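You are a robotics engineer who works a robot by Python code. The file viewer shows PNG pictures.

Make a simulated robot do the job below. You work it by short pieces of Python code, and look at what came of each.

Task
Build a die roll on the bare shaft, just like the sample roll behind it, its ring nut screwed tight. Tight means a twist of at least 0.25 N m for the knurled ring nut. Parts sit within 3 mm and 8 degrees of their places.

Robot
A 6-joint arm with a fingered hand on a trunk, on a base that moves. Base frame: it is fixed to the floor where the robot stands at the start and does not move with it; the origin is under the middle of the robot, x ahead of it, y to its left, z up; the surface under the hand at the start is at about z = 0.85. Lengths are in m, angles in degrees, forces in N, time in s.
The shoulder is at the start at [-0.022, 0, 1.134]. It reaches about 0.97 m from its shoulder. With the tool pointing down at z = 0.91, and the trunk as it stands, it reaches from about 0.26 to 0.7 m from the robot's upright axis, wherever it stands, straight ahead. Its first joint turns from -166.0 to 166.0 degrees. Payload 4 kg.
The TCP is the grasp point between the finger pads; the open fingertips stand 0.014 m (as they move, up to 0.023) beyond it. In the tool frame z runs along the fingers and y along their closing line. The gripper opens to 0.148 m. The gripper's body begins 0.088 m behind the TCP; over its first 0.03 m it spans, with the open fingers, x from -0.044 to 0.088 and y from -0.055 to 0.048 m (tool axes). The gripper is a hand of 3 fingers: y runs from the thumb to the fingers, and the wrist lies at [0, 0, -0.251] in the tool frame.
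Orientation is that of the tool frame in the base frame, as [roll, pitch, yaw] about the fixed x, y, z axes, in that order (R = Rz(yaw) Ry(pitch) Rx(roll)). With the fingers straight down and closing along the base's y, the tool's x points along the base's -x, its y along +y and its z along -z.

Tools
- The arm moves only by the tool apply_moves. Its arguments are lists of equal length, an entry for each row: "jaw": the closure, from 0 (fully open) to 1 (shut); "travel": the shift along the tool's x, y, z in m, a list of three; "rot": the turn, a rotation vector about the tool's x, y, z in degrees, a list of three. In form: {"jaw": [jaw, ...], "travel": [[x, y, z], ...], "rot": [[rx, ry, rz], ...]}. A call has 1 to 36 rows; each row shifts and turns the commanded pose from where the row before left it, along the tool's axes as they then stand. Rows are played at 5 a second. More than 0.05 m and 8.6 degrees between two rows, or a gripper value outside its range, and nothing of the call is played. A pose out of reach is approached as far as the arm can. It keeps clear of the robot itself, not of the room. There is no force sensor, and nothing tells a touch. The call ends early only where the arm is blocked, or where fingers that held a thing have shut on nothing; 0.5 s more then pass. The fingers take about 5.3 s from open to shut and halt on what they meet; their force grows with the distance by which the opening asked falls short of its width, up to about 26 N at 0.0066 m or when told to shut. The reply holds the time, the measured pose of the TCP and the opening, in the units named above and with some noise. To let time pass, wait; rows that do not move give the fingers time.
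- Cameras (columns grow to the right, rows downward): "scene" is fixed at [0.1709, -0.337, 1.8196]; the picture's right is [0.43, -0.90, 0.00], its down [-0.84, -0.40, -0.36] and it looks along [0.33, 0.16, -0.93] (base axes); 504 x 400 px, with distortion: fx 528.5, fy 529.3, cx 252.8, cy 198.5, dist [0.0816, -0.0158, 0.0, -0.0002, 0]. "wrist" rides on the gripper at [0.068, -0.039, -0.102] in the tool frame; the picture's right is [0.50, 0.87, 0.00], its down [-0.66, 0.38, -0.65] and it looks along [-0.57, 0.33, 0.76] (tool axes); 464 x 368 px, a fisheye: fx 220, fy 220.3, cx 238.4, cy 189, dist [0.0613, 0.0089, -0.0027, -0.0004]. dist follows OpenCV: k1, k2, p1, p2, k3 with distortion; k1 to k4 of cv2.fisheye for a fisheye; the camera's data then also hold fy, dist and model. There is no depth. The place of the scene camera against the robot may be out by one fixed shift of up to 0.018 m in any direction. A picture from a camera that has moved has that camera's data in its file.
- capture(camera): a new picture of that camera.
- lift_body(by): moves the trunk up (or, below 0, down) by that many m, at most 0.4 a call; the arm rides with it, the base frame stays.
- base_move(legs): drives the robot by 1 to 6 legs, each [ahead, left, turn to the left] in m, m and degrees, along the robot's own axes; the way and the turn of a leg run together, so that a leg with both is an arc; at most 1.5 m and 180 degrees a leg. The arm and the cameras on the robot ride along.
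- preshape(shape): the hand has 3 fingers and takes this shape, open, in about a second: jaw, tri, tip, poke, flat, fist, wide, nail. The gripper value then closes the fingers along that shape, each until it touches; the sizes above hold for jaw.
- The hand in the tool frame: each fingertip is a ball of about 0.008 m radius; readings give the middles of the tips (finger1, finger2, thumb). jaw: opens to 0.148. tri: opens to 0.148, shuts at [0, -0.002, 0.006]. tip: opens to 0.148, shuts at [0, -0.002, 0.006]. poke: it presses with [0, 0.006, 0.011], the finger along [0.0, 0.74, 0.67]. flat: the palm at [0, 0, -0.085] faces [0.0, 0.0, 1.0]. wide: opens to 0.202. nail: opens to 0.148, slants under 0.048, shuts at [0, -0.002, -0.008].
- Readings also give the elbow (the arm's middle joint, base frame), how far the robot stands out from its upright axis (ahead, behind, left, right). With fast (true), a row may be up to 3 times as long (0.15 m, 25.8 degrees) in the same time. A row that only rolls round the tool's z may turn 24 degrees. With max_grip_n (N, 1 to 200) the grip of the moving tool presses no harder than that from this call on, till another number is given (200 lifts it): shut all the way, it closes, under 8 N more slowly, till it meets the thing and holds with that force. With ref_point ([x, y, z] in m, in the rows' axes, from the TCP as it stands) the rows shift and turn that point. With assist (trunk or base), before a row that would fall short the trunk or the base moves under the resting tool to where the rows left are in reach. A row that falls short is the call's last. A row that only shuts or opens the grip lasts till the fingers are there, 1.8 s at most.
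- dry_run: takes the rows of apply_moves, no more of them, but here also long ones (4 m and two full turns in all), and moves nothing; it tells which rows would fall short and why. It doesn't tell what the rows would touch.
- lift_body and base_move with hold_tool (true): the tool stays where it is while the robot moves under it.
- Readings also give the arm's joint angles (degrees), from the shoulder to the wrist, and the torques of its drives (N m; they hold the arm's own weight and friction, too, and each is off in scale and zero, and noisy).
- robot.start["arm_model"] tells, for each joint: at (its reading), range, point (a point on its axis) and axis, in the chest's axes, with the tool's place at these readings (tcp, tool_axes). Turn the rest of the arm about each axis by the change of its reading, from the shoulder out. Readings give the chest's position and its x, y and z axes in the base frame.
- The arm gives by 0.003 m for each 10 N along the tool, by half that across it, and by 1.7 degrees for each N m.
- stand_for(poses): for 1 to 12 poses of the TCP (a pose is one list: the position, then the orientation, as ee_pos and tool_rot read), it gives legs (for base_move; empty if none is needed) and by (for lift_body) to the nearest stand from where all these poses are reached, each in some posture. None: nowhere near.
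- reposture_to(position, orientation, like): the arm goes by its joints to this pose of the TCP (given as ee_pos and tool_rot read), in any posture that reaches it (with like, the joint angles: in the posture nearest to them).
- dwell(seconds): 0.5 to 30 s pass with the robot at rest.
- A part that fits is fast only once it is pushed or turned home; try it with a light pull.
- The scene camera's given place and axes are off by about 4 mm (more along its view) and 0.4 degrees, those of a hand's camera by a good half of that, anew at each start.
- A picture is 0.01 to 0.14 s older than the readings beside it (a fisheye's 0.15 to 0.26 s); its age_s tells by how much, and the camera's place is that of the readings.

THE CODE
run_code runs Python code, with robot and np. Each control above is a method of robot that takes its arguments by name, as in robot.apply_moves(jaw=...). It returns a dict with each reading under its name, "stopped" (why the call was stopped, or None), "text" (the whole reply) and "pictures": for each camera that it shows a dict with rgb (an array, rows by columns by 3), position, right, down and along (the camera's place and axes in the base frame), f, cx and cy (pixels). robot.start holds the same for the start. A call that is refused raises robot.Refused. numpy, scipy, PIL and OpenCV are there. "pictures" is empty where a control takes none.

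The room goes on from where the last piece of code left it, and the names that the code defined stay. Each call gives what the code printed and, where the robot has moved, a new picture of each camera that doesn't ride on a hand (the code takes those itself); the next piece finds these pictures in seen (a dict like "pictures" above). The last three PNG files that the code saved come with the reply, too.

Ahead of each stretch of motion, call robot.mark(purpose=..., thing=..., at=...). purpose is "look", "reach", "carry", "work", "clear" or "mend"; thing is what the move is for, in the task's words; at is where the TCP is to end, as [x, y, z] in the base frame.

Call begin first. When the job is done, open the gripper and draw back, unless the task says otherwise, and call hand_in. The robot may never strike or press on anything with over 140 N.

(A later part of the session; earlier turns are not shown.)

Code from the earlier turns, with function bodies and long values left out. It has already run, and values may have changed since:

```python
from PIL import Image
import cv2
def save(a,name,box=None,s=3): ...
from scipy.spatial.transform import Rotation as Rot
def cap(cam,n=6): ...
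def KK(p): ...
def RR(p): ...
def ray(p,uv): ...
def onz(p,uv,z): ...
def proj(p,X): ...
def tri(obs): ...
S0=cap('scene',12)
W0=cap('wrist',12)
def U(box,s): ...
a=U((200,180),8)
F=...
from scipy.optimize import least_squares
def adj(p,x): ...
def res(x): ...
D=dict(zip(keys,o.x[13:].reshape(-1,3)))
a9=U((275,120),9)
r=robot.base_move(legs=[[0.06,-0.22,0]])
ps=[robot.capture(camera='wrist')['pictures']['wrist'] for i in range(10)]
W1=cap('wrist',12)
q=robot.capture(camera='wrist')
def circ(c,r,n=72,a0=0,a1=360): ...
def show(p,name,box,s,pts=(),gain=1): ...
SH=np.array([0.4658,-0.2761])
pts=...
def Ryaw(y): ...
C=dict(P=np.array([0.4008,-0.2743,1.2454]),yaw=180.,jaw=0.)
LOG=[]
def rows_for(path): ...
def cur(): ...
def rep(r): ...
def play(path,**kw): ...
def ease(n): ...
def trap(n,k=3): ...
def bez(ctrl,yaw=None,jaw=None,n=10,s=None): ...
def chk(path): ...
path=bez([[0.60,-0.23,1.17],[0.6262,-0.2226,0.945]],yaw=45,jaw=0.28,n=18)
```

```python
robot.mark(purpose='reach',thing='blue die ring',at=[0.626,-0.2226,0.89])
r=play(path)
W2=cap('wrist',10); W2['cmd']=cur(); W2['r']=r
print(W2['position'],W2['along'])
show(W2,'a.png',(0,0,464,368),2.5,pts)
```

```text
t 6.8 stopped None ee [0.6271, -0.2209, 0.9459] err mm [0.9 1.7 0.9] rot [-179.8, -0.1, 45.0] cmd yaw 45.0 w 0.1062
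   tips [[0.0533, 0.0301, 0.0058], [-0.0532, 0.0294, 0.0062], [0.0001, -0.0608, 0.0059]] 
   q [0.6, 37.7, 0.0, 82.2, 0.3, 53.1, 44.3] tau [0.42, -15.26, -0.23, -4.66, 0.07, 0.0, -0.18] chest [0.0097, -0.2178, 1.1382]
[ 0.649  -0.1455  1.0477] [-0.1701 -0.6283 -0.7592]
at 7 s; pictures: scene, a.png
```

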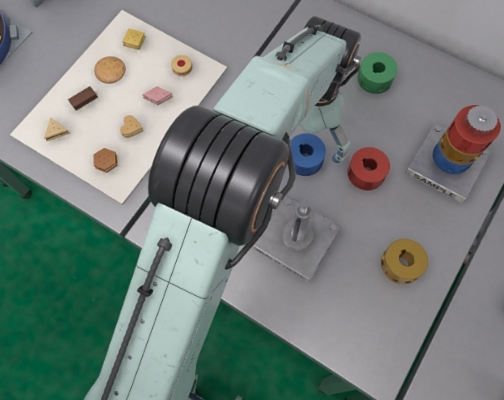

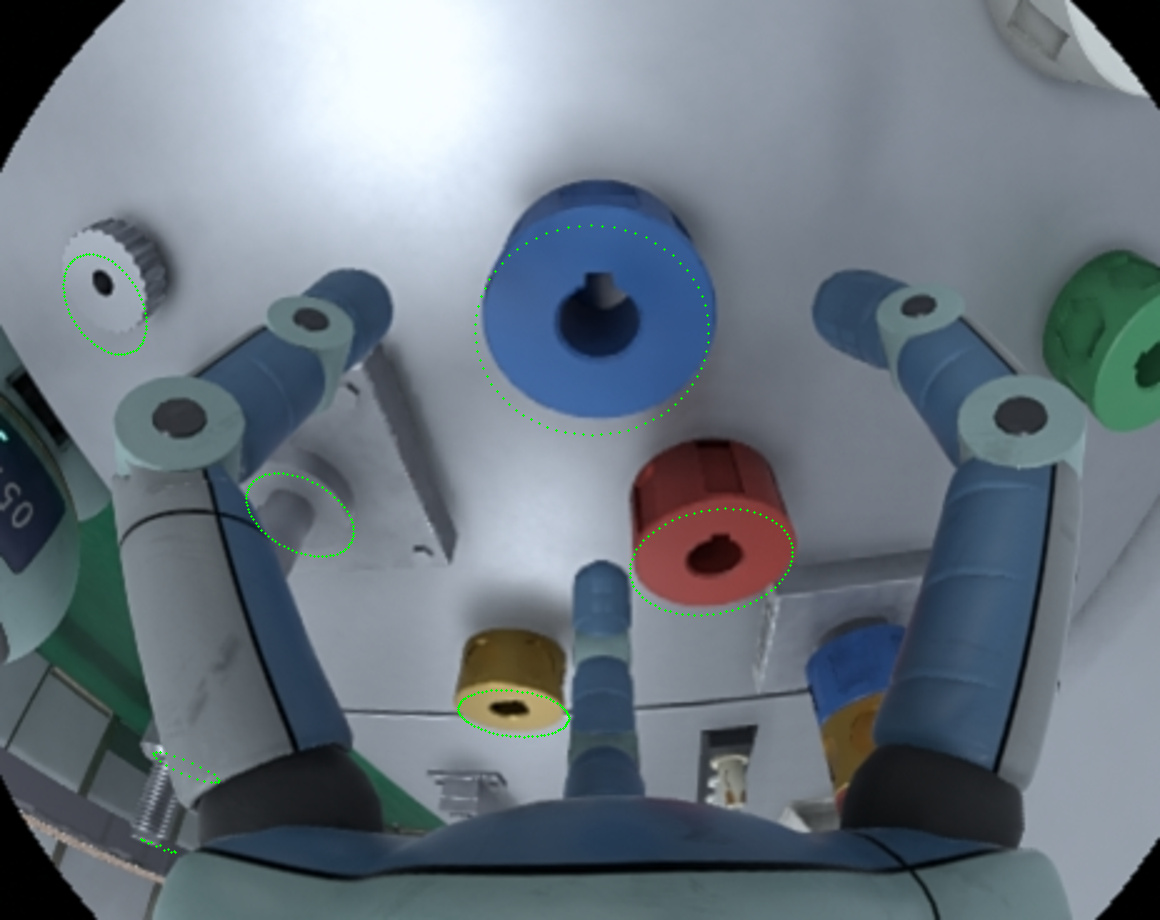

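```python
show(W2,'a.png',(10,70,200,240),6)
show(W2,'b.png',(170,60,370,310),4.5)
show(W2,'c.png',(40,280,110,350),12)
```

```text
at 7 s; pictures: a.png, b.png, c.png
```

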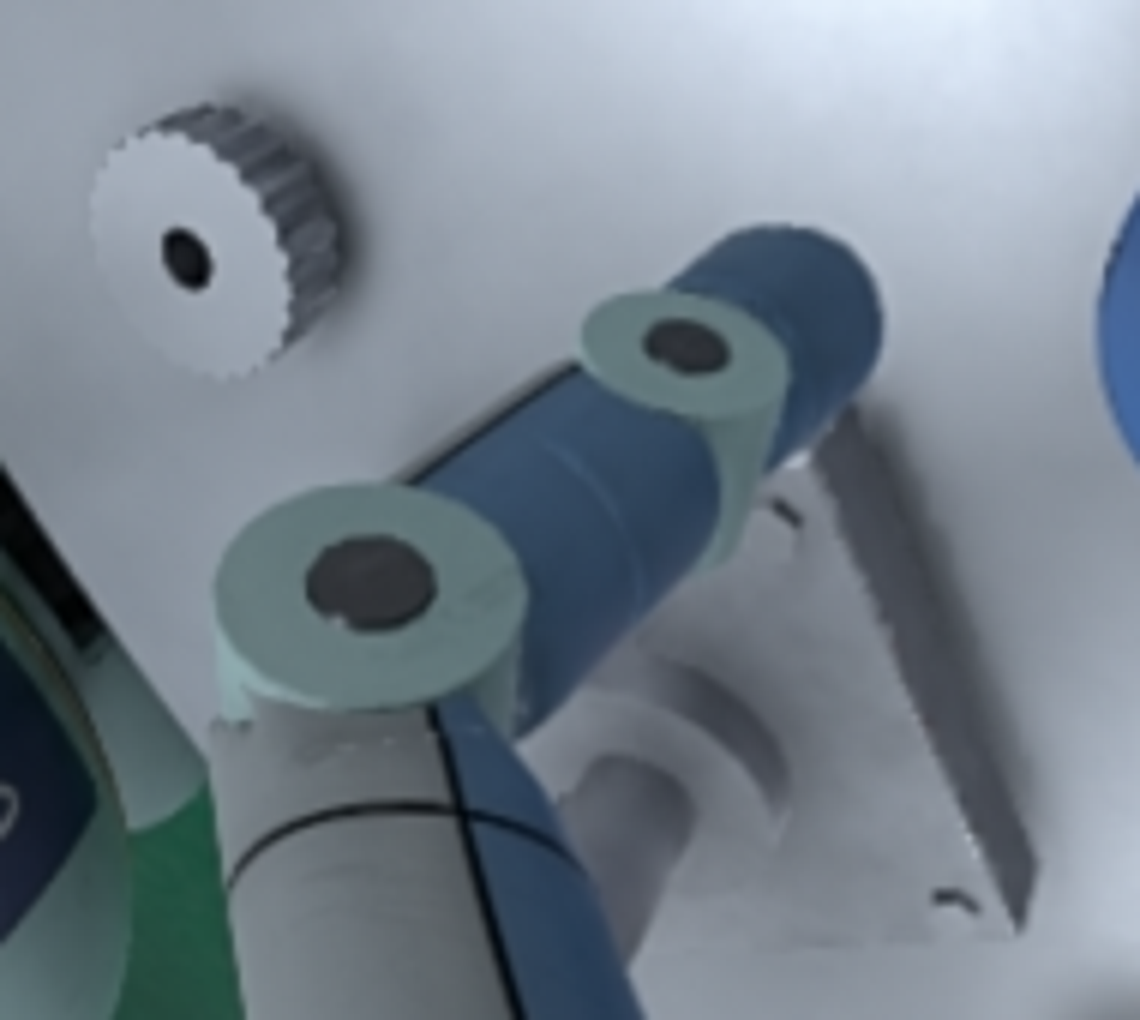

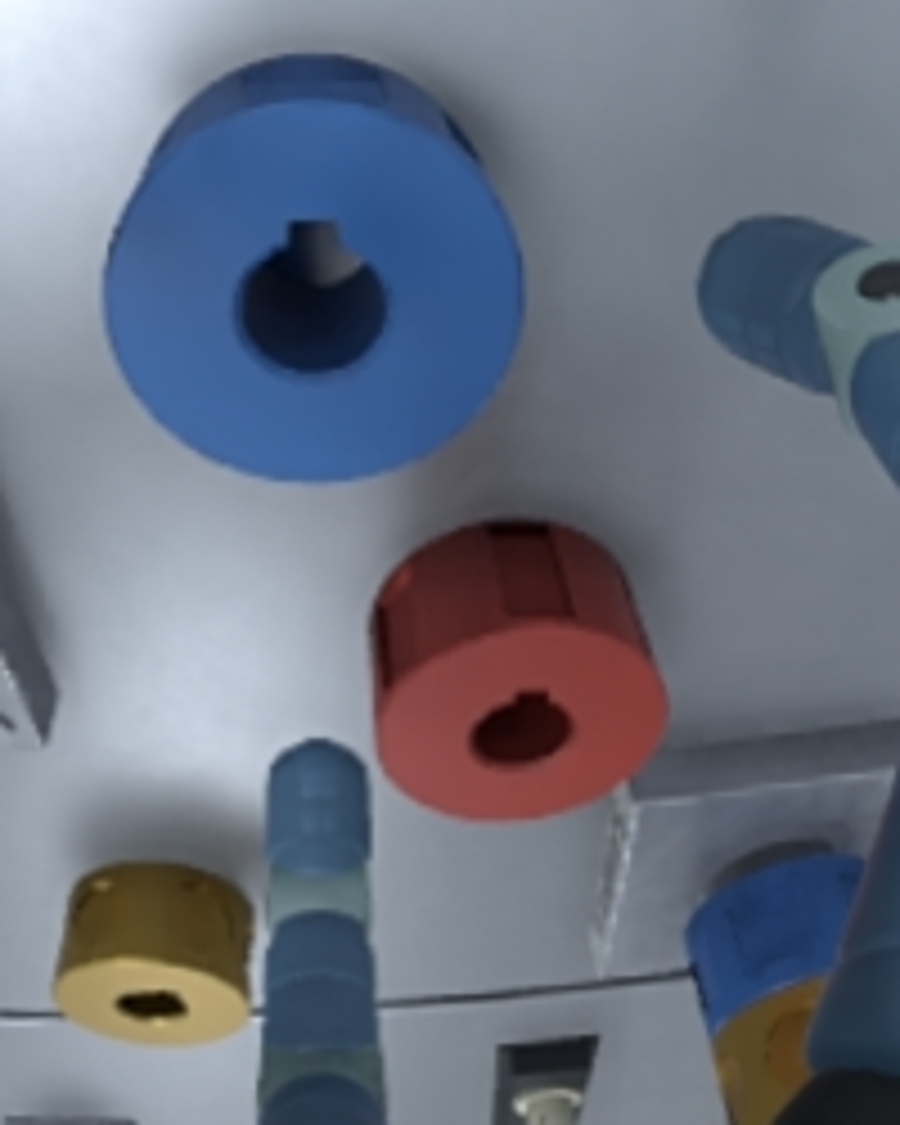

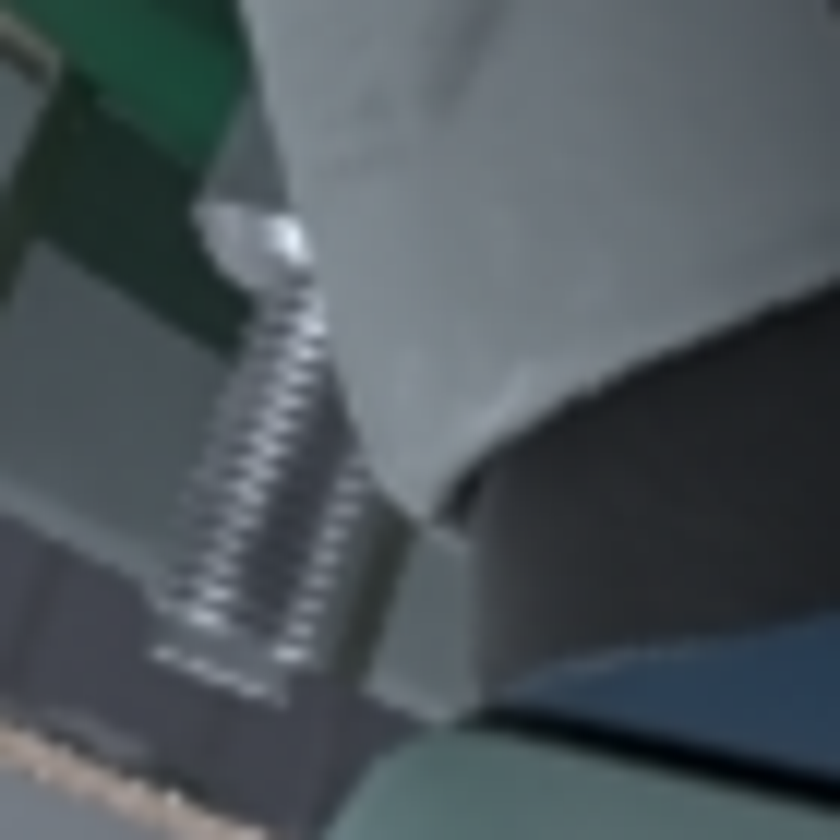

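```python
V={'S0':S0,'W0':W0,'W1':W1,'W2':W2}
OBS=[]
for k,(u,v) in F.items():
    if k in('keybot','keytop'): continue
    OBS+= [('S0',k,u),('W0',k,v)]
OBS+=[('S0','red',a9(856,401)),('S0','plateFR',a(1128,372))]
u1=U((110,40),6);u2=U((180,45),10);u3=U((0,0),2.5)
for k,uv in dict(yellow=u1(145,183),red=u1(324,641),blue=u1(614,719),nut=u2(1013,601),plateNR=u2(378,74),plateNL=u2(824,404),plateFR=u2(80,527),plateFL=u2(505,812),shoulder=u2(397,680),tip=u2(390,752),collar=u2(440,478),p1=u3(884,332),p2=u3(656,533),p3=u3(790,602),white=u3(529,543),jam=u3(729,542)).items(): OBS.append(('W1',k,uv))
u1=U((10,70),6);u2=U((170,60),4.5);u3=U((40,280),12)
for k,uv in dict(nut=u1(187,259),plateFR=u1(1020,937),blue=u2(312,306),red=u2(521,731),yellow=u2(152,1003),sampNL=u2(636,803),sampNR=u2(605,975),tip=u3(228,668)).items(): OBS.append(('W2',k,uv))
def bundle(verbose=True):
    keys=sorted({o_[1] for o_ in OBS}); vs=[v for v in V if v!='S0']
    X0=np.array([tri([(V[v],uv) for v,k_,uv in OBS if k_==k])[0] for k in keys]); nv=len(vs)
    def cams(x):
        cm={'S0':adj(S0,x[:6])}
        for i,v in enumerate(vs): cm[v]=adj(V[v],x[6:12]+x[13+6*i:19+6*i])
        return cm
    def res(x):
        cm=cams(x); zt=x[12]; X=x[13+6*nv:].reshape(-1,3); D=dict(zip(keys,X)); r=[]
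        for v in V:
            ob=[(k,uv) for v_,k,uv in OBS if v_==v]
            r.append(((proj(cm[v],[D[k] for k,_ in ob])-np.array([uv for _,uv in ob]))/.4).ravel())
        r+=[x[:3]/.009,x[3:6]/np.radians(.4),x[6:9]/.0025,x[9:12]/np.radians(.25),[(zt-.85)/.02]]
        e=x[13:13+6*nv].reshape(-1,6); r+=[(e[:,:3]/.0008).ravel(),(e[:,3:]/np.radians(.1)).ravel()]
        r.append([(D[k][2]-zt)/.001 for k in('p1','p2','p3','p4','t1','t2')])
        r.append((D['tip']-D['collar'])[:2]/.0003); r.append((D['shoulder']-D['collar'])[:2]/.0003)
        r.append([(D[i][2]-D[j][2])/.0005 for i,j in[('blue','yellow'),('blue','red'),('blue','white'),('tip','samptip'),('plateNL','plateNR'),('plateNL','plateFL'),('plateNL','plateFR'),('plateNL','sampNL'),('plateNL','sampNR')]])
        return np.concatenate(r)
    o=least_squares(res,np.r_[np.zeros(12),.85,np.zeros(6*nv),X0.ravel()],loss='soft_l1',x_scale=.001)
    D=dict(zip(keys,o.x[13+6*nv:].reshape(-1,3))); cm=cams(o.x)
    if verbose:
        print('scene',(o.x[:3]@RR(S0)).round(4),np.degrees(o.x[3:6]).round(2),'mount',o.x[6:9].round(4),np.degrees(o.x[9:12]).round(2),'table',o.x[12].round(4),'cost',o.cost)
        for i,v in enumerate(vs): print(v,(o.x[13+6*i:16+6*i]@RR(V[v])*1e3).round(1),np.degrees(o.x[16+6*i:19+6*i]).round(2))
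        for k in keys: print(k,D[k].round(4),[(v,(proj(cm[v],D[k])[0]-uv).round(1).tolist()) for v,k_,uv in OBS if k_==k])
    return o.x,D,cm
xb,D,cm=bundle()
```

```text
scene [-0.0043  0.0008 -0.0079] [-0.37  0.69 -0.14] mount [-0.0004  0.0025  0.0011] [ 0.19 -0.03 -0.06] table 0.8572 cost 33.59962444074683
W0 [-0.2  0.4  0.2] [ 0.02  0.03 -0.07]
W1 [ 0.4 -0.3 -0.2] [-0.02  0.04 -0.04]
W2 [-0.1 -0.1  0.1] [ 0.03 -0.1   0.16]
blue [ 0.629  -0.2195  0.8896] [('S0', [0.5, -0.1]), ('W0', [0.1, 0.4]), ('W1', [-0.0, 0.1]), ('W2', [-0.2, 0.0])]
collar [ 0.4671 -0.2725  0.8826] [('S0', [0.1, -0.1]), ('W0', [-0.0, -0.0]), ('W1', [-0.0, -0.2])]
jam [0.7114 0.1043 0.8718] [('S0', [0.2, 0.1]), ('W0', [0.3, 0.0]), ('W1', [-0.0, 0.2])]
nut [ 0.4318 -0.1454  0.8649] [('S0', [-0.0, -0.1]), ('W0', [0.9, 0.1]), ('W1', [0.1, 0.0]), ('W2', [0.2, 0.3])]
p1 [0.3863 0.0615 0.8575] [('S0', [-0.3, 0.2]), ('W0', [-0.1, 0.4]), ('W1', [-0.4, -0.2])]
p2 [0.7538 0.0185 0.8572] [('S0', [0.0, -0.2]), ('W0', [-0.1, 0.0]), ('W1', [0.2, -0.4])]
p3 [0.7873 0.2972 0.8572] [('S0', [-0.1, 0.2]), ('W0', [0.0, 0.1]), ('W1', [-0.4, 0.2])]
p4 [0.4189 0.3399 0.8572] [('S0', [-0.0, 0.1]), ('W0', [-0.1, 0.2])]
plateFL [ 0.5323 -0.2207  0.8703] [('S0', [-0.1, -0.1]), ('W0', [-0.4, 0.4]), ('W1', [0.2, -0.9])]
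plateFR [ 0.5186 -0.3376  0.8704] [('S0', [-0.0, -0.1]), ('W1', [-0.5, -0.1]), ('W2', [-0.1, -0.1])]
plateNL [ 0.4153 -0.2067  0.8704] [('S0', [-0.0, 0.6]), ('W0', [-1.6, 0.2]), ('W1', [0.6, 0.4])]
plateNR [ 0.4013 -0.3229  0.8703] [('S0', [-0.1, -0.0]), ('W0', [-0.2, -0.5]), ('W1', [-0.0, 0.4])]
red [ 0.6509 -0.3411  0.8897] [('S0', [0.2, -0.1]), ('W1', [0.2, -0.2]), ('W2', [0.0, -0.1])]
sampNL [ 0.6835 -0.4103  0.8705] [('S0', [-0.1, 0.1]), ('W0', [0.0, -0.5]), ('W2', [0.3, 0.0])]
sampNR [ 0.6696 -0.5269  0.8705] [('S0', [0.0, -0.3]), ('W0', [-0.3, -0.9]), ('W2', [-0.0, -0.3])]
samptip [ 0.7353 -0.4757  1.0329] [('S0', [-0.1, 0.1]), ('W0', [-0.3, 0.3])]
shoulder [ 0.467  -0.2725  1.0048] [('S0', [0.1, 0.5]), ('W0', [0.2, 0.4]), ('W1', [-0.0, 0.4])]
t1 [0.3298 0.0232 0.8572] [('S0', [0.1, -0.4]), ('W0', [0.2, -0.5])]
t2 [0.3313 0.034  0.8571] [('S0', [-0.1, -0.4]), ('W0', [-0.1, -0.5])]
tip [ 0.4672 -0.2725  1.033 ] [('S0', [0.0, 0.1]), ('W0', [0.6, -0.1]), ('W1', [-0.7, 0.0]), ('W2', [-0.2, 0.0])]
white [ 0.8218 -0.1298  0.8896] [('S0', [0.1, 0.0]), ('W0', [0.1, 0.0]), ('W1', [0.2, -0.0])]
yellow [ 0.5047 -0.4649  0.8896] [('S0', [-0.1, -0.0]), ('W0', [0.5, -0.2]), ('W1', [0.1, -0.2]), ('W2', [0.7, 0.4])]
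at 7 s; pictures: none, as the robot has not moved
```

```python
import inspect
def bundle(verbose=True):
    keys=sorted({o_[1] for o_ in OBS}); vs=[v for v in V if v!='S0']
    X0=np.array([tri([(V[v],uv) for v,k_,uv in OBS if k_==k])[0] for k in keys]); nv=len(vs)
    sp=np.array([.006 if v=='W0' else .0008 for v in vs])[:,None]; sr=np.radians([.3 if v=='W0' else .12 for v in vs])[:,None]
    def cams(x):
        cm={'S0':adj(S0,x[:6])}
        for i,v in enumerate(vs): cm[v]=adj(V[v],x[6:12]+x[13+6*i:19+6*i])
        return cm
    def res(x):
        cm=cams(x); zt=x[12]; X=x[13+6*nv:].reshape(-1,3); D=dict(zip(keys,X)); r=[]
        for v in V:
            ob=[(k,uv) for v_,k,uv in OBS if v_==v]
            sg=np.array([.2 if k in('blue','red','yellow','nut','jam') else .5 for k,_ in ob])[:,None]
            r.append(((proj(cm[v],[D[k] for k,_ in ob])-np.array([uv for _,uv in ob]))/sg).ravel())
        r+=[x[:3]/.009,x[3:6]/np.radians(.4),x[6:9]/.0025,x[9:12]/np.radians(.25),[(zt-.85)/.02]]
        e=x[13:13+6*nv].reshape(-1,6); r+=[(e[:,:3]/sp).ravel(),(e[:,3:]/sr).ravel()]
        r.append([(D[k][2]-zt)/.001 for k in('p1','p2','p3','p4','t1','t2')])
        r.append((D['tip']-D['collar'])[:2]/.0003); r.append((D['shoulder']-D['collar'])[:2]/.0003)
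        r.append([(D[i][2]-D[j][2])/.0005 for i,j in[('blue','yellow'),('blue','red'),('blue','white'),('tip','samptip'),('plateNL','plateNR'),('plateNL','plateFL'),('plateNL','plateFR'),('plateNL','sampNL'),('plateNL','sampNR')]])
        return np.concatenate(r)
    o=least_squares(res,np.r_[np.zeros(12),.85,np.zeros(6*nv),X0.ravel()],loss='soft_l1',x_scale=.001)
    D=dict(zip(keys,o.x[13+6*nv:].reshape(-1,3))); cm=cams(o.x)
    if verbose:
        print('scene',(o.x[:3]@RR(S0)).round(4),np.degrees(o.x[3:6]).round(2),'mount',o.x[6:9].round(4),np.degrees(o.x[9:12]).round(2),'table',o.x[12].round(4),'cost',o.cost)
        for i,v in enumerate(vs): print(v,(o.x[13+6*i:16+6*i]@RR(V[v])*1e3).round(1),np.degrees(o.x[16+6*i:19+6*i]).round(2))
        for k in keys: print(k,D[k].round(4),[(v,(proj(cm[v],D[k])[0]-uv).round(1).tolist()) for v,k_,uv in OBS if k_==k])
    return o.x,D,cm
xb,D,cm=bundle()
from scipy.ndimage import map_coordinates, gaussian_filter1d
def edges(p,c,r,angs,w=3,minc=4):
    t=np.radians(np.array(angs,float)); e=np.c_[np.cos(t),np.sin(t),0*t]
    u=proj(p,np.array(c)+r*e); tg=proj(p,np.array(c)+r*np.c_[np.cos(t+.01),np.sin(t+.01),0*t])-u
    n=np.c_[tg[:,1],-tg[:,0]]; n/=np.linalg.norm(n,axis=1,keepdims=True)
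    s=np.arange(-w,w+.01,.1); out=[]; im=p['rgb'].astype(float)
    Q=u[:,None,:]+s[None,:,None]*n[:,None,:]
    val=np.stack([map_coordinates(im[...,k],[Q[...,1],Q[...,0]],order=3) for k in range(3)],-1)
    g=np.linalg.norm(gaussian_filter1d(val,4,axis=1,order=1),axis=2)*10
    for i in range(len(u)):
        j=g[i].argmax()
        if 3<j<len(s)-4 and g[i,j]>minc: out.append(Q[i,j])
    return np.array(out)
def fitc(p,uv,z):
    P=onz(p,uv,z)[:,:2]; m=P.mean(0)
    o=least_squares(lambda x:(np.linalg.norm(P-x[:2],axis=1)-x[2])*1e3,[*m,np.linalg.norm(P-m,axis=1).mean()],loss='soft_l1',f_scale=.2,x_scale=.001)
    return o.x,np.median(abs(o.fun)),len(P)
for v in V:
    for k in('blue','red','yellow'):
        if (v,k)==('W0','red'): continue
        x,e,n=fitc(cm[v],edges(cm[v],D[k],.0372,range(0,360,5),2.5),D[k][2]); print(v,k,x.round(4),e.round(2),n)
pts=[circ(D[k],.0372) for k in('blue','red','yellow')]+[circ([*D[k][:2],.848],.0372) for k in('blue','red','yellow')]
show(cm['W2'],'b.png',(170,60,370,310),4.5,pts)
```

```text
scene [-0.0055  0.0013 -0.0061] [-0.38  0.65 -0.22] mount [-0.001   0.0016  0.0008] [ 0.24 -0.1  -0.05] table 0.8563 cost 30.711623856622957
W0 [-1.3  3.5  0.5] [ 0.04  0.22 -0.14]
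W1 [ 0.1 -0.   0.1] [-0.    0.06 -0.2 ]
W2 [-0.1 -0.  -0.1] [ 0.04 -0.18  0.31]
blue [ 0.6289 -0.2189  0.8886] [('S0', [0.2, 0.1]), ('W0', [0.0, 0.2]), ('W1', [0.1, 0.1]), ('W2', [-0.0, -0.0])]
collar [ 0.467  -0.2722  0.8807] [('S0', [0.0, 0.1]), ('W0', [-0.2, -0.1]), ('W1', [-0.1, -0.2])]
jam [0.7123 0.1054 0.8713] [('S0', [0.0, 0.1]), ('W0', [0.1, -0.0]), ('W1', [-0.1, 0.2])]
nut [ 0.4315 -0.145   0.8645] [('S0', [0.1, -0.1]), ('W0', [0.3, -0.0]), ('W1', [0.0, 0.0]), ('W2', [0.0, 0.0])]
p1 [0.3862 0.0633 0.8565] [('S0', [-0.6, 0.2]), ('W0', [-0.3, 0.3]), ('W1', [-0.4, -0.3])]
p2 [0.755  0.0194 0.8563] [('S0', [-0.1, -0.2]), ('W0', [-0.3, -0.1]), ('W1', [0.2, -0.4])]
p3 [0.789  0.2989 0.8564] [('S0', [-0.2, 0.1]), ('W0', [-0.1, 0.0]), ('W1', [-0.5, 0.1])]
p4 [0.4195 0.3421 0.8564] [('S0', [-0.1, 0.1]), ('W0', [-0.2, 0.1])]
plateFL [ 0.5325 -0.2202  0.8691] [('S0', [-0.2, -0.2]), ('W0', [-0.6, 0.4]), ('W1', [0.2, -0.8])]
plateFR [ 0.5184 -0.3378  0.8693] [('S0', [0.0, -0.0]), ('W1', [-0.7, -0.0]), ('W2', [-0.2, -0.3])]
plateNL [ 0.4152 -0.206   0.8692] [('S0', [-0.1, 0.6]), ('W0', [-1.9, 0.2]), ('W1', [0.5, 0.5])]
plateNR [ 0.4008 -0.3224  0.8691] [('S0', [-0.2, -0.0]), ('W0', [-0.5, -0.4]), ('W1', [0.0, 0.4])]
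red [ 0.6512 -0.3412  0.8887] [('S0', [0.1, -0.1]), ('W1', [0.1, -0.1]), ('W2', [-0.0, -0.0])]
sampNL [ 0.6841 -0.4107  0.8692] [('S0', [-0.1, 0.0]), ('W0', [-0.0, -0.4]), ('W2', [0.2, 0.0])]
sampNR [ 0.6705 -0.5277  0.8692] [('S0', [0.1, -0.6]), ('W0', [-0.4, -0.6]), ('W2', [-0.2, -0.5])]
samptip [ 0.7356 -0.4765  1.0324] [('S0', [-0.1, 0.1]), ('W0', [-0.3, 0.3])]
shoulder [ 0.467  -0.2722  1.0029] [('S0', [0.1, 0.7]), ('W0', [0.1, 0.4]), ('W1', [0.1, 0.4])]
t1 [0.3296 0.0249 0.8563] [('S0', [-0.0, -0.4]), ('W0', [-0.0, -0.5])]
t2 [0.3312 0.0357 0.8562] [('S0', [-0.3, -0.4]), ('W0', [-0.3, -0.6])]
tip [ 0.467  -0.2722  1.0325] [('S0', [0.0, 0.1]), ('W0', [0.1, 0.1]), ('W1', [-0.6, 0.2]), ('W2', [-0.2, -0.2])]
white [ 0.8231 -0.1294  0.8886] [('S0', [0.1, -0.0]), ('W0', [-0.0, -0.1]), ('W1', [0.1, 0.0])]
yellow [ 0.5044 -0.4652  0.8886] [('S0', [-0.2, -0.0]), ('W0', [0.3, -0.1]), ('W1', [-0.1, -0.1]), ('W2', [0.2, 0.1])]
S0 blue [ 0.6282 -0.2189  0.0372] 0.23 72
S0 red [ 0.6511 -0.3413  0.0373] 0.16 72
S0 yellow [ 0.5044 -0.4653  0.0376] 0.28 72
W0 blue [ 0.6294 -0.2192  0.0374] 0.32 72
W0 yellow [ 0.5058 -0.4659  0.0376] 0.27 72
W1 blue [ 0.6288 -0.2193  0.0372] 0.21 72
W1 red [ 0.6518 -0.3417  0.037 ] 0.3 72
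W1 yellow [ 0.5051 -0.4653  0.0376] 0.26 72
W2 blue [ 0.629  -0.2197  0.0372] 0.12 72
W2 red [ 0.6516 -0.3424  0.0374] 0.25 72
W2 yellow [ 0.5023 -0.4673  0.0375] 0.48 72
at 7 s; pictures: b.png
```

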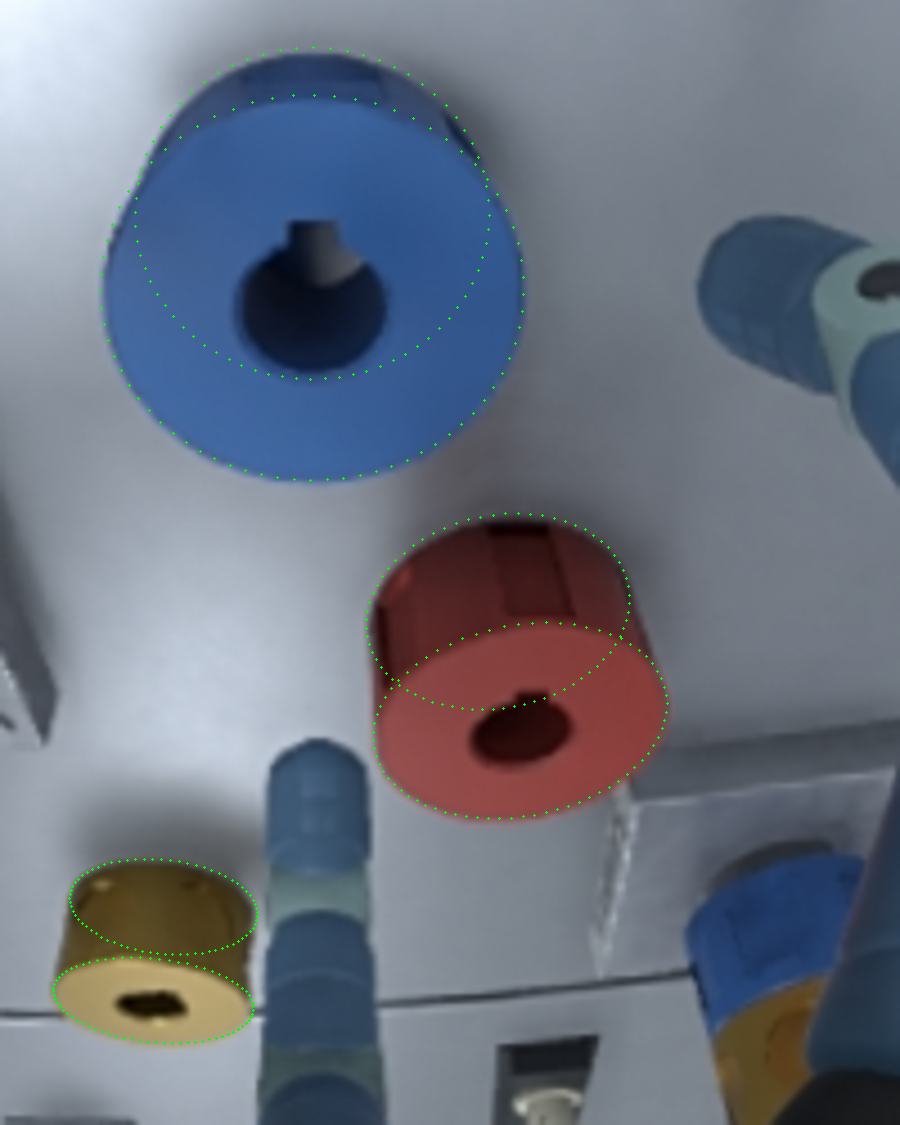

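```python
robot.mark(purpose='reach',thing='blue die ring',at=[0.627,-0.221,0.884])
path=bez([[0.6269,-0.2210,0.8838]],jaw=0.40,n=6)
path=np.vstack([path,np.r_[path[-1,:4],1.0]])
r=play(path,max_grip_n=20)
W3=cap('wrist',10); W3['cmd']=cur(); W3['r']=r
print(W3['position'],W3['along'])
show(adj(W3,xb[6:12]),'a.png',(0,0,464,368),2.5,pts)
```

```text
t 9.8 stopped None ee [0.6271, -0.2212, 0.8838] err mm [ 0.2 -0.2  0. ] rot [-179.8, -0.2, 45.1] cmd yaw 45.0 w 0.0674
   tips [[0.0357, 0.0206, 0.0058], [-0.0356, 0.0207, 0.0068], [-0.0005, -0.0413, 0.0056]] 
   q [0.6, 43.1, 0.0, 83.3, 0.4, 46.6, 44.0] tau [0.19, -15.91, -0.18, -4.76, -0.08, -0.04, -0.11] chest [0.0096, -0.2179, 1.1382]
[ 0.6477 -0.1461  0.985 ] [-0.1676 -0.6286 -0.7595]
at 10 s; pictures: scene, a.png
```

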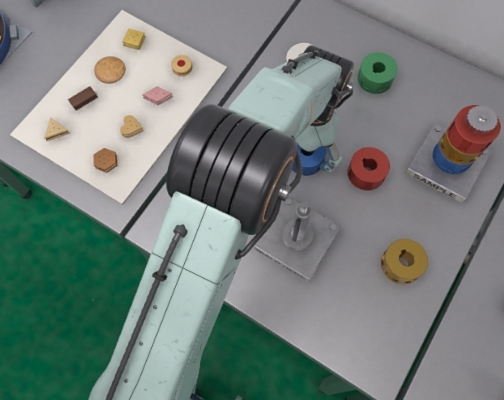

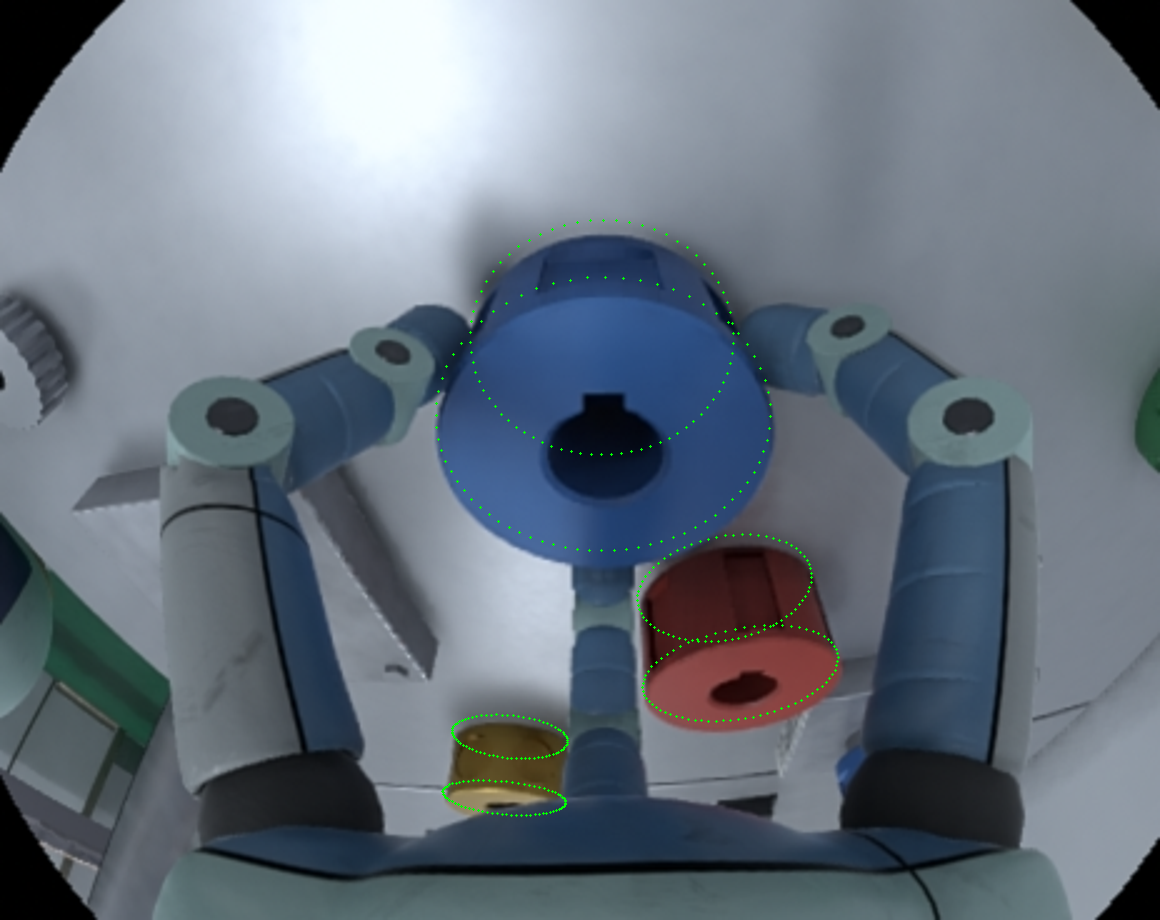

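```python
W3b=cap('wrist',10); print(W3b['position'],W3b['age_s'],np.abs(W3b['rgb'].astype(float)-W3['rgb']).mean())
show(W3,'a.png',(0,110,200,290),5)
show(W3,'b.png',(160,80,360,340),4.5)
```

```text
[ 0.6477 -0.1461  0.985 ] 0.212 1.582082005872064
at 10 s; pictures: a.png, b.png
```

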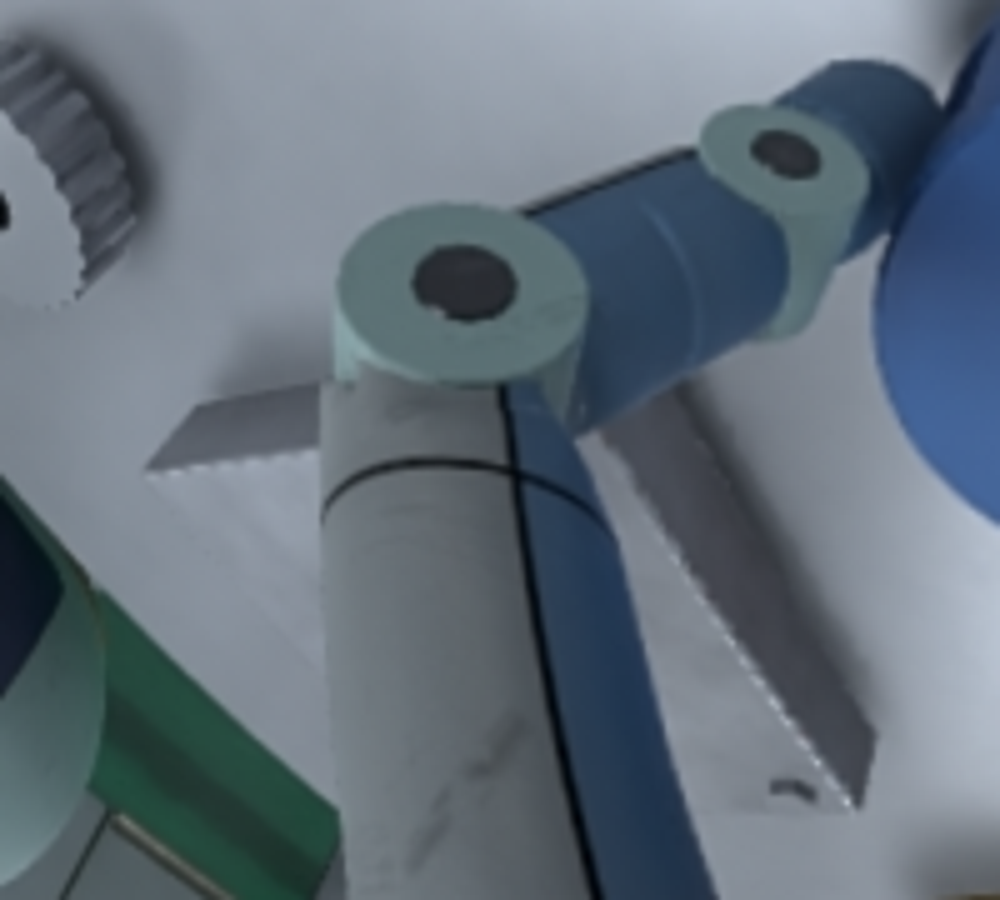

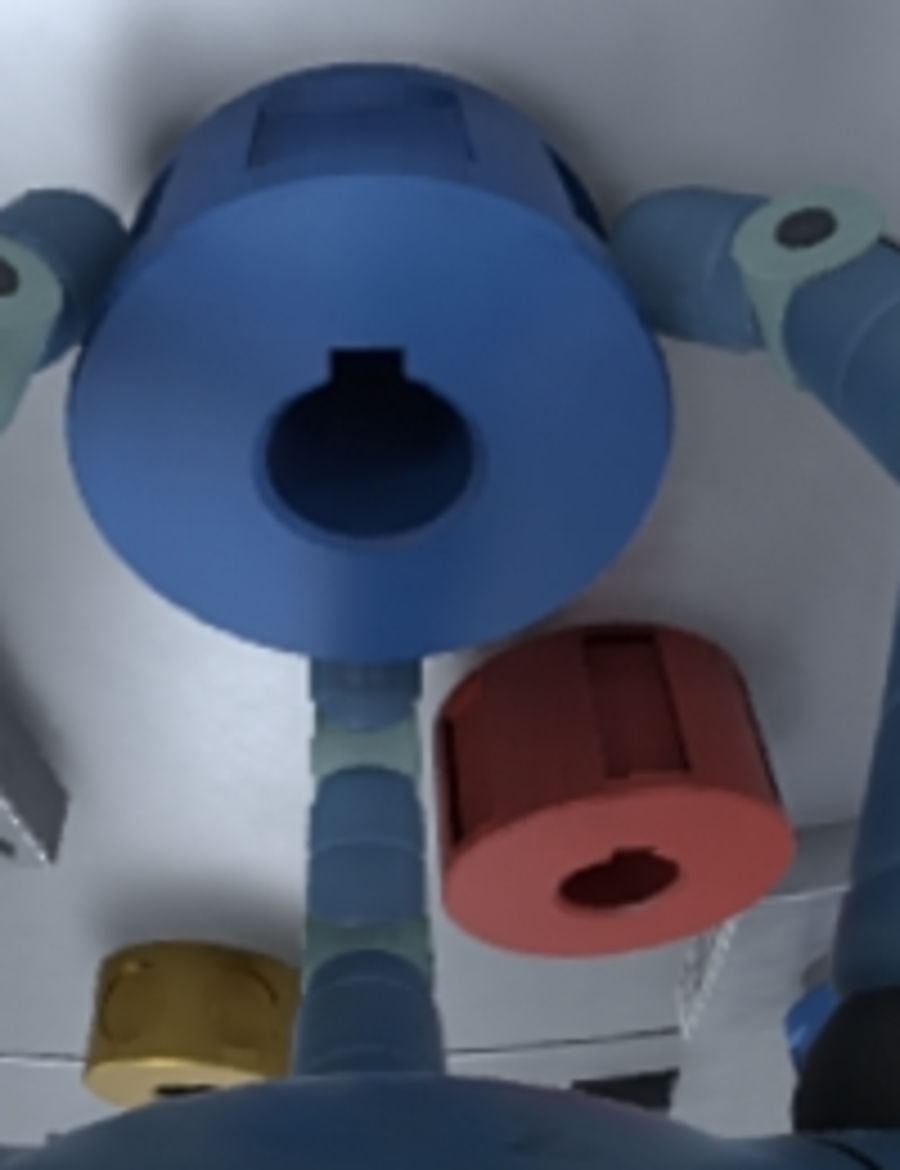

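```python
V['W3']=W3
u1=U((0,110),5);u2=U((160,80),4.5)
for k,uv in dict(plateNL=u1(143,474),plateFR=u1(858,813),red=u2(619,881),sampNR=u2(684,1040)).items(): OBS.append(('W3',k,uv))
OBS+=[('W3','FRb',u1(878,738)),('W2','FRb',U((10,70),6)(1040,866))]
SP={'W0':(.004,.25),'W2':(.006,.5),'W1':(.002,.15)}
def bundle(verbose=True):
    keys=sorted({o_[1] for o_ in OBS}); vs=[v for v in V if v!='S0']
    X0=np.array([tri([(V[v],uv) for v,k_,uv in OBS if k_==k])[0] for k in keys]); nv=len(vs)
    sp=np.array([SP.get(v,(.0008,.12))[0] for v in vs])[:,None]; sr=np.radians([SP.get(v,(.0008,.12))[1] for v in vs])[:,None]
    def cams(x):
        cm={'S0':adj(S0,x[:6])}
        for i,v in enumerate(vs): cm[v]=adj(V[v],x[6:12]+x[13+6*i:19+6*i])
        return cm
    def res(x):
        cm=cams(x); zt=x[12]; X=x[13+6*nv:].reshape(-1,3); D=dict(zip(keys,X)); r=[]
        for v in V:
            ob=[(k,uv) for v_,k,uv in OBS if v_==v]
            sg=np.array([.2 if k in('blue','red','yellow','nut','jam') else .5 for k,_ in ob])[:,None]
            r.append(((proj(cm[v],[D[k] for k,_ in ob])-np.array([uv for _,uv in ob]))/sg).ravel())
        r+=[x[:3]/.009,x[3:6]/np.radians(.4),x[6:9]/.0025,x[9:12]/np.radians(.25),[(zt-.85)/.02]]
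        e=x[13:13+6*nv].reshape(-1,6); r+=[(e[:,:3]/sp).ravel(),(e[:,3:]/sr).ravel()]
        r.append([(D[k][2]-zt)/.001 for k in('p1','p2','p3','p4','t1','t2','FRb')])
        r.append((D['tip']-D['collar'])[:2]/.0003); r.append((D['shoulder']-D['collar'])[:2]/.0003); r.append((D['FRb']-D['plateFR'])[:2]/.0005)
        r.append([(D[i][2]-D[j][2])/.0005 for i,j in[('blue','yellow'),('blue','red'),('blue','white'),('tip','samptip'),('plateNL','plateNR'),('plateNL','plateFL'),('plateNL','plateFR'),('plateNL','sampNL'),('plateNL','sampNR')]])
        return np.concatenate(r)
    o=least_squares(res,np.r_[np.zeros(12),.85,np.zeros(6*nv),X0.ravel()],loss='soft_l1',x_scale=.001,max_nfev=60)
    D=dict(zip(keys,o.x[13+6*nv:].reshape(-1,3))); cm=cams(o.x)
    if verbose:
        print('scene',(o.x[:3]@RR(S0)).round(4),np.degrees(o.x[3:6]).round(2),'mount',o.x[6:9].round(4),np.degrees(o.x[9:12]).round(2),'table',o.x[12].round(4),'cost',o.cost)
        for i,v in enumerate(vs): print(v,(o.x[13+6*i:16+6*i]@RR(V[v])*1e3).round(1),np.degrees(o.x[16+6*i:19+6*i]).round(2))
        for k in keys: print(k,D[k].round(4),[(v,(proj(cm[v],D[k])[0]-uv).round(1).tolist()) for v,k_,uv in OBS if k_==k])
    return o.x,D,cm
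xb,D,cm=bundle()
```

```text
scene [-0.0025  0.0006 -0.0077] [-0.3   0.64 -0.08] mount [-0.0016  0.0025  0.001 ] [ 0.06 -0.03 -0.06] table 0.8538 cost 29.53437772549435
W0 [-0.3  1.5  1.2] [0.03 0.1  0.  ]
W1 [ 1.  -0.1  0.9] [-0.01  0.03 -0.05]
W2 [-0.8 -1.1  2.1] [ 0.26 -0.44  0.53]
W3 [-0.1 -0.  -0.2] [-0.   -0.03 -0.  ]
FRb [ 0.5191 -0.3393  0.8534] [('W3', [-0.2, -0.1]), ('W2', [-0.4, 0.3])]
blue [ 0.6278 -0.2205  0.892 ] [('S0', [0.1, 0.1]), ('W0', [0.0, 0.2]), ('W1', [0.3, 0.1]), ('W2', [0.0, 0.0])]
collar [ 0.4675 -0.2738  0.8838] [('S0', [-0.0, -0.0]), ('W0', [-0.1, 0.0]), ('W1', [-0.1, -0.2])]
jam [0.7115 0.1027 0.8722] [('S0', [0.1, 0.1]), ('W0', [0.1, -0.0]), ('W1', [-0.0, 0.2])]
nut [ 0.4316 -0.1479  0.8685] [('S0', [0.1, -0.1]), ('W0', [0.1, -0.0]), ('W1', [0.0, -0.0]), ('W2', [-0.0, 0.0])]
p1 [0.3875 0.0617 0.8541] [('S0', [-0.6, 0.2]), ('W0', [-0.1, 0.5]), ('W1', [-0.9, -0.4])]
p2 [0.7566 0.0184 0.854 ] [('S0', [0.0, -0.4]), ('W0', [0.0, -0.2]), ('W1', [0.0, -0.6])]
p3 [0.7897 0.2977 0.8539] [('S0', [-0.2, 0.0]), ('W0', [0.0, -0.1]), ('W1', [-0.6, -0.0])]
p4 [0.4201 0.3405 0.8538] [('S0', [-0.2, 0.1]), ('W0', [-0.4, 0.1])]
plateFL [ 0.5323 -0.2222  0.8727] [('S0', [-0.2, -0.2]), ('W0', [-0.7, 0.4]), ('W1', [0.2, -0.8])]
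plateFR [ 0.5187 -0.3392  0.8731] [('S0', [0.1, -0.1]), ('W1', [-0.7, 0.0]), ('W2', [-0.1, -0.3]), ('W3', [0.3, -0.1])]
plateNL [ 0.4156 -0.2083  0.8728] [('S0', [-0.1, 0.6]), ('W0', [-1.9, 0.2]), ('W1', [0.5, 0.5]), ('W3', [0.0, 0.0])]
plateNR [ 0.4015 -0.3241  0.8727] [('S0', [-0.3, -0.0]), ('W0', [-0.4, -0.4]), ('W1', [-0.0, 0.4])]
red [ 0.6506 -0.3422  0.892 ] [('S0', [0.1, -0.1]), ('W1', [0.1, -0.1]), ('W2', [0.0, -0.0]), ('W3', [-0.0, 0.0])]
sampNL [ 0.6837 -0.4113  0.8728] [('S0', [-0.1, -0.1]), ('W0', [-0.0, -0.3]), ('W2', [0.1, 0.1])]
sampNR [ 0.67   -0.5276  0.8728] [('S0', [0.0, -0.5]), ('W0', [-0.3, -0.7]), ('W2', [-0.6, -0.5]), ('W3', [0.3, 0.2])]
samptip [ 0.7349 -0.4763  1.0352] [('S0', [-0.1, 0.0]), ('W0', [-0.4, 0.2])]
shoulder [ 0.4675 -0.2738  1.0058] [('S0', [0.1, 0.6]), ('W0', [0.1, 0.3]), ('W1', [-0.1, 0.3])]
t1 [0.3309 0.0229 0.8538] [('S0', [0.0, -0.3]), ('W0', [0.1, -0.3])]
t2 [0.3324 0.0337 0.8537] [('S0', [-0.3, -0.3]), ('W0', [-0.3, -0.4])]
tip [ 0.4675 -0.2738  1.0353] [('S0', [0.0, 0.1]), ('W0', [0.0, -0.0]), ('W1', [-0.8, 0.1]), ('W2', [-0.3, -0.2])]
white [ 0.8205 -0.1314  0.892 ] [('S0', [0.0, 0.0]), ('W0', [-0.2, 0.0]), ('W1', [0.2, 0.1])]
yellow [ 0.505  -0.466   0.8922] [('S0', [-0.1, -0.0]), ('W0', [0.3, -0.0]), ('W1', [-0.1, -0.1]), ('W2', [0.1, 0.1])]
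at 10 s; pictures: none, as the robot has not moved
```

```python
# nominal wrist camera in the tool frame, from the start reading
s30,c30=.5,np.sqrt(3)/2
tl=np.arccos(.7576)
al=np.array([-c30*np.sin(tl),s30*np.sin(tl),np.cos(tl)]); rt=np.array([s30,c30,0]); dn=np.cross(al,rt)
CT=np.array([0.0678,-0.0391,-0.102]); print(al,dn)
def camat(p,P,yaw,m=None):
    R=Ryaw(yaw); q=dict(p); q['position']=np.array(P)+R.apply(CT); q['right'],q['down'],q['along']=R.apply(rt),R.apply(dn),R.apply(al)
    return adj(q,MOUNT if m is None else m)
def tcp_of(p):
    Rm=RR(p).T@np.array([rt,dn,al]); return p['position']-Rm@CT, Rot.from_matrix(Rm).as_euler('xyz',degrees=True)
for v in('W0','W1','W2','W3'): print(v,*[z.round(4) for z in tcp_of(V[v])])
MOUNT=xb[6:12].copy()
for m in(np.zeros(6),MOUNT):
    q=camat(W3,[0,0,0],-30,m)   # camera on +x
    for z in(.006,.0085,.011):
        c0=onz(q,u2(371,448),z)[0]
        x,e,n=fitc(q,edges(q,c0,.036,range(0,360,4),5),z)
        x2,e2,n2=fitc(q,edges(q,c0,.013,range(30,330,4),3),z)
        K=onz(q,[u2(331,348),u2(404,348)],z); d=K.mean(0)[:2]-x[:2]
        print(z,x.round(4),e.round(2),x2.round(4),e2.round(2),'key',np.degrees(np.arctan2(d[1],d[0])).round(1),np.linalg.norm(d).round(4),np.linalg.norm(K[0]-K[1]).round(4))
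for i,j in[('plateNL','plateNR'),('plateFL','plateFR'),('plateNL','plateFL'),('plateNR','plateFR'),('sampNL','sampNR'),('p1','p2'),('p4','p3')]:
    d=D[i]-D[j];print(i,j,np.degrees(np.arctan2(d[1],d[0])).round(1),np.linalg.norm(d).round(4))
print(np.mean([D['plate'+k] for k in('NL','NR','FL','FR')],0))
w1=U((180,45),10)
for k,uv in[('keybot',w1(473,420)),('keytop',w1(448,603))]:
    X,e=tri([(cm['S0'],F[k][0]),(cm['W0'],F[k][1]),(cm['W1'],uv)]);d=X-D['tip'];print(k,X.round(4),e,np.degrees(np.arctan2(d[1],d[0])).round(1),np.hypot(*d[:2]))
```

```text
[-0.56527133  0.32635956  0.7576    ] [-0.65610085  0.3788     -0.65271911]
W0 [ 0.3403 -0.058   1.2456] [-1.799686e+02  3.550000e-02 -1.799321e+02]
W1 [ 0.4011 -0.2736  1.2449] [-1.799785e+02  2.210000e-02  1.799509e+02]
W2 [ 0.6286 -0.2208  0.9455] [-1.798225e+02 -5.520000e-02  4.499950e+01]
W3 [ 0.6276 -0.2214  0.8828] [-1.798299e+02 -9.420000e-02  4.519090e+01]
0.006 [ 0.0004 -0.0019  0.0382] 0.08 [ 0.0009 -0.0019  0.013 ] 0.06 key 1.4 0.0169 0.0083
0.0085 [ 0.0023 -0.0019  0.0373] 0.15 [ 0.0029 -0.0019  0.0128] 0.11 key 1.4 0.0166 0.0081
0.011 [ 0.0044 -0.0019  0.0363] 0.13 [ 0.0051 -0.0018  0.0126] 0.18 key 1.5 0.0161 0.0079
0.006 [-0.0028 -0.0005  0.0384] 0.08 [-0.0025 -0.0004  0.0131] 0.06 key 1.5 0.0169 0.0084
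0.0085 [-0.0011 -0.0004  0.0377] 0.14 [-0.0005 -0.0004  0.0129] 0.1 key 1.4 0.0168 0.0082
0.011 [ 0.0009 -0.0004  0.0367] 0.16 [ 0.0016 -0.0003  0.0127] 0.17 key 1.5 0.0163 0.008
plateNL plateNR 83.1 0.1167
plateFL plateFR 83.4 0.1177
plateNL plateFL 173.2 0.1175
plateNR plateFR 172.7 0.1181
sampNL sampNR 83.3 0.1172
p1 p2 173.3 0.3716
p4 p3 173.4 0.3721
[ 0.4670169  -0.27345815  0.87283651]
keybot [ 0.4544 -0.2729  0.8785] [array([ 0.2, -0.4]), array([ 0.1, -0.3]), array([ 0.1, -0. ])] 176.1 0.013119326814536836
keytop [ 0.4536 -0.2722  0.9976] [array([-0.1,  0.2]), array([-0.1,  0.4]), array([-0. , -0.3])] 173.5 0.01400836400192087
at 10 s; pictures: none, as the robot has not moved
```

```python
def hold(path,n=2): return np.vstack([path]+[path[-1]]*n)
def wcap(r,n=12):
    W=cap('wrist',n); W['cmd']=cur(); W['r']=r; P,e=tcp_of(W); print('tcp by cam - cmd',((P-C['P'])*1e3).round(1),e.round(2)); return W
robot.mark(purpose='carry',thing='blue die ring',at=[0.4675,-0.2738,0.957])
path=hold(bez([[0.627,-0.221,1.02],[0.60,-0.24,1.085],[0.511,-0.275,1.085]],yaw=142,n=15))
r=play(path)
W4=wcap(r)
SH=np.array([0.4675,-0.2738])
spts=[circ([*SH,.883],.028),circ([*SH,1.004],.0125,24),circ([*SH,1.035],.006,12)]
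show(adj(W4,MOUNT),'a.png',(0,0,464,368),2.5,spts)
show(W4,'b.png',(180,10,300,130),9)
```

```text
t 12.0 stopped stopped in row 10: the held thing left the tool; the commanded pose is now the measured one ee [0.5877, -0.2424, 1.0556] err mm [ 76.7  32.6 -29.4] rot [179.7, -0.1, 105.0] cmd yaw 142.0 w 0.0765
   tips [[0.0149, 0.0077, 0.0034], [-0.0137, 0.0077, 0.0032], [0.0002, -0.0209, 0.0046]] 
   q [2.8, 24.0, 0.0, 86.9, 0.5, 61.7, -18.0] tau [0.2, -12.23, -0.12, -5.4, -0.04, 0.18, -0.1] chest [0.0092, -0.218, 1.1382]
t: 12.0
ee_pos: [0.5877, -0.2424, 1.0556]
tool_rot: [179.7, -0.1, 105.0]
width: 0.0765
shape: jaw
fingertips: [[0.0149, 0.0077, 0.0034], [-0.0137, 0.0077, 0.0032], [0.0002, -0.0209, 0.0046]]
joint angles: [2.8, 24.0, 0.0, 86.9, 0.5, 61.7, -18.0]
joint torques: [0.2, -12.23, -0.12, -5.4, -0.04, 0.18, -0.1]
elbow: [0.2615, -0.2243, 1.4344]
joints allow a turn about the tool's z of: [190.0, -150.0]
trunk travel left (down, up): [-0.283, 0.034]
robot x, y, heading: [0.0641, -0.217, -0.2]
stands out: [0.577, 0.272, 0.355, 0.26]
chest position: [0.0092, -0.218, 1.1382]
chest axes: [[0.9924, 0.0, -0.1227], [0.0, 1.0, 0.0001], [0.1227, -0.0001, 0.9924]]
stopped in row 10: the held thing left the tool; the commanded pose is now the measured one
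tcp by cam - cmd [ 76.4  33.4 -29.7] [ 1.7968e+02 -3.0000e-02  1.0503e+02]
at 12 s; pictures: scene, a.png, b.png
```

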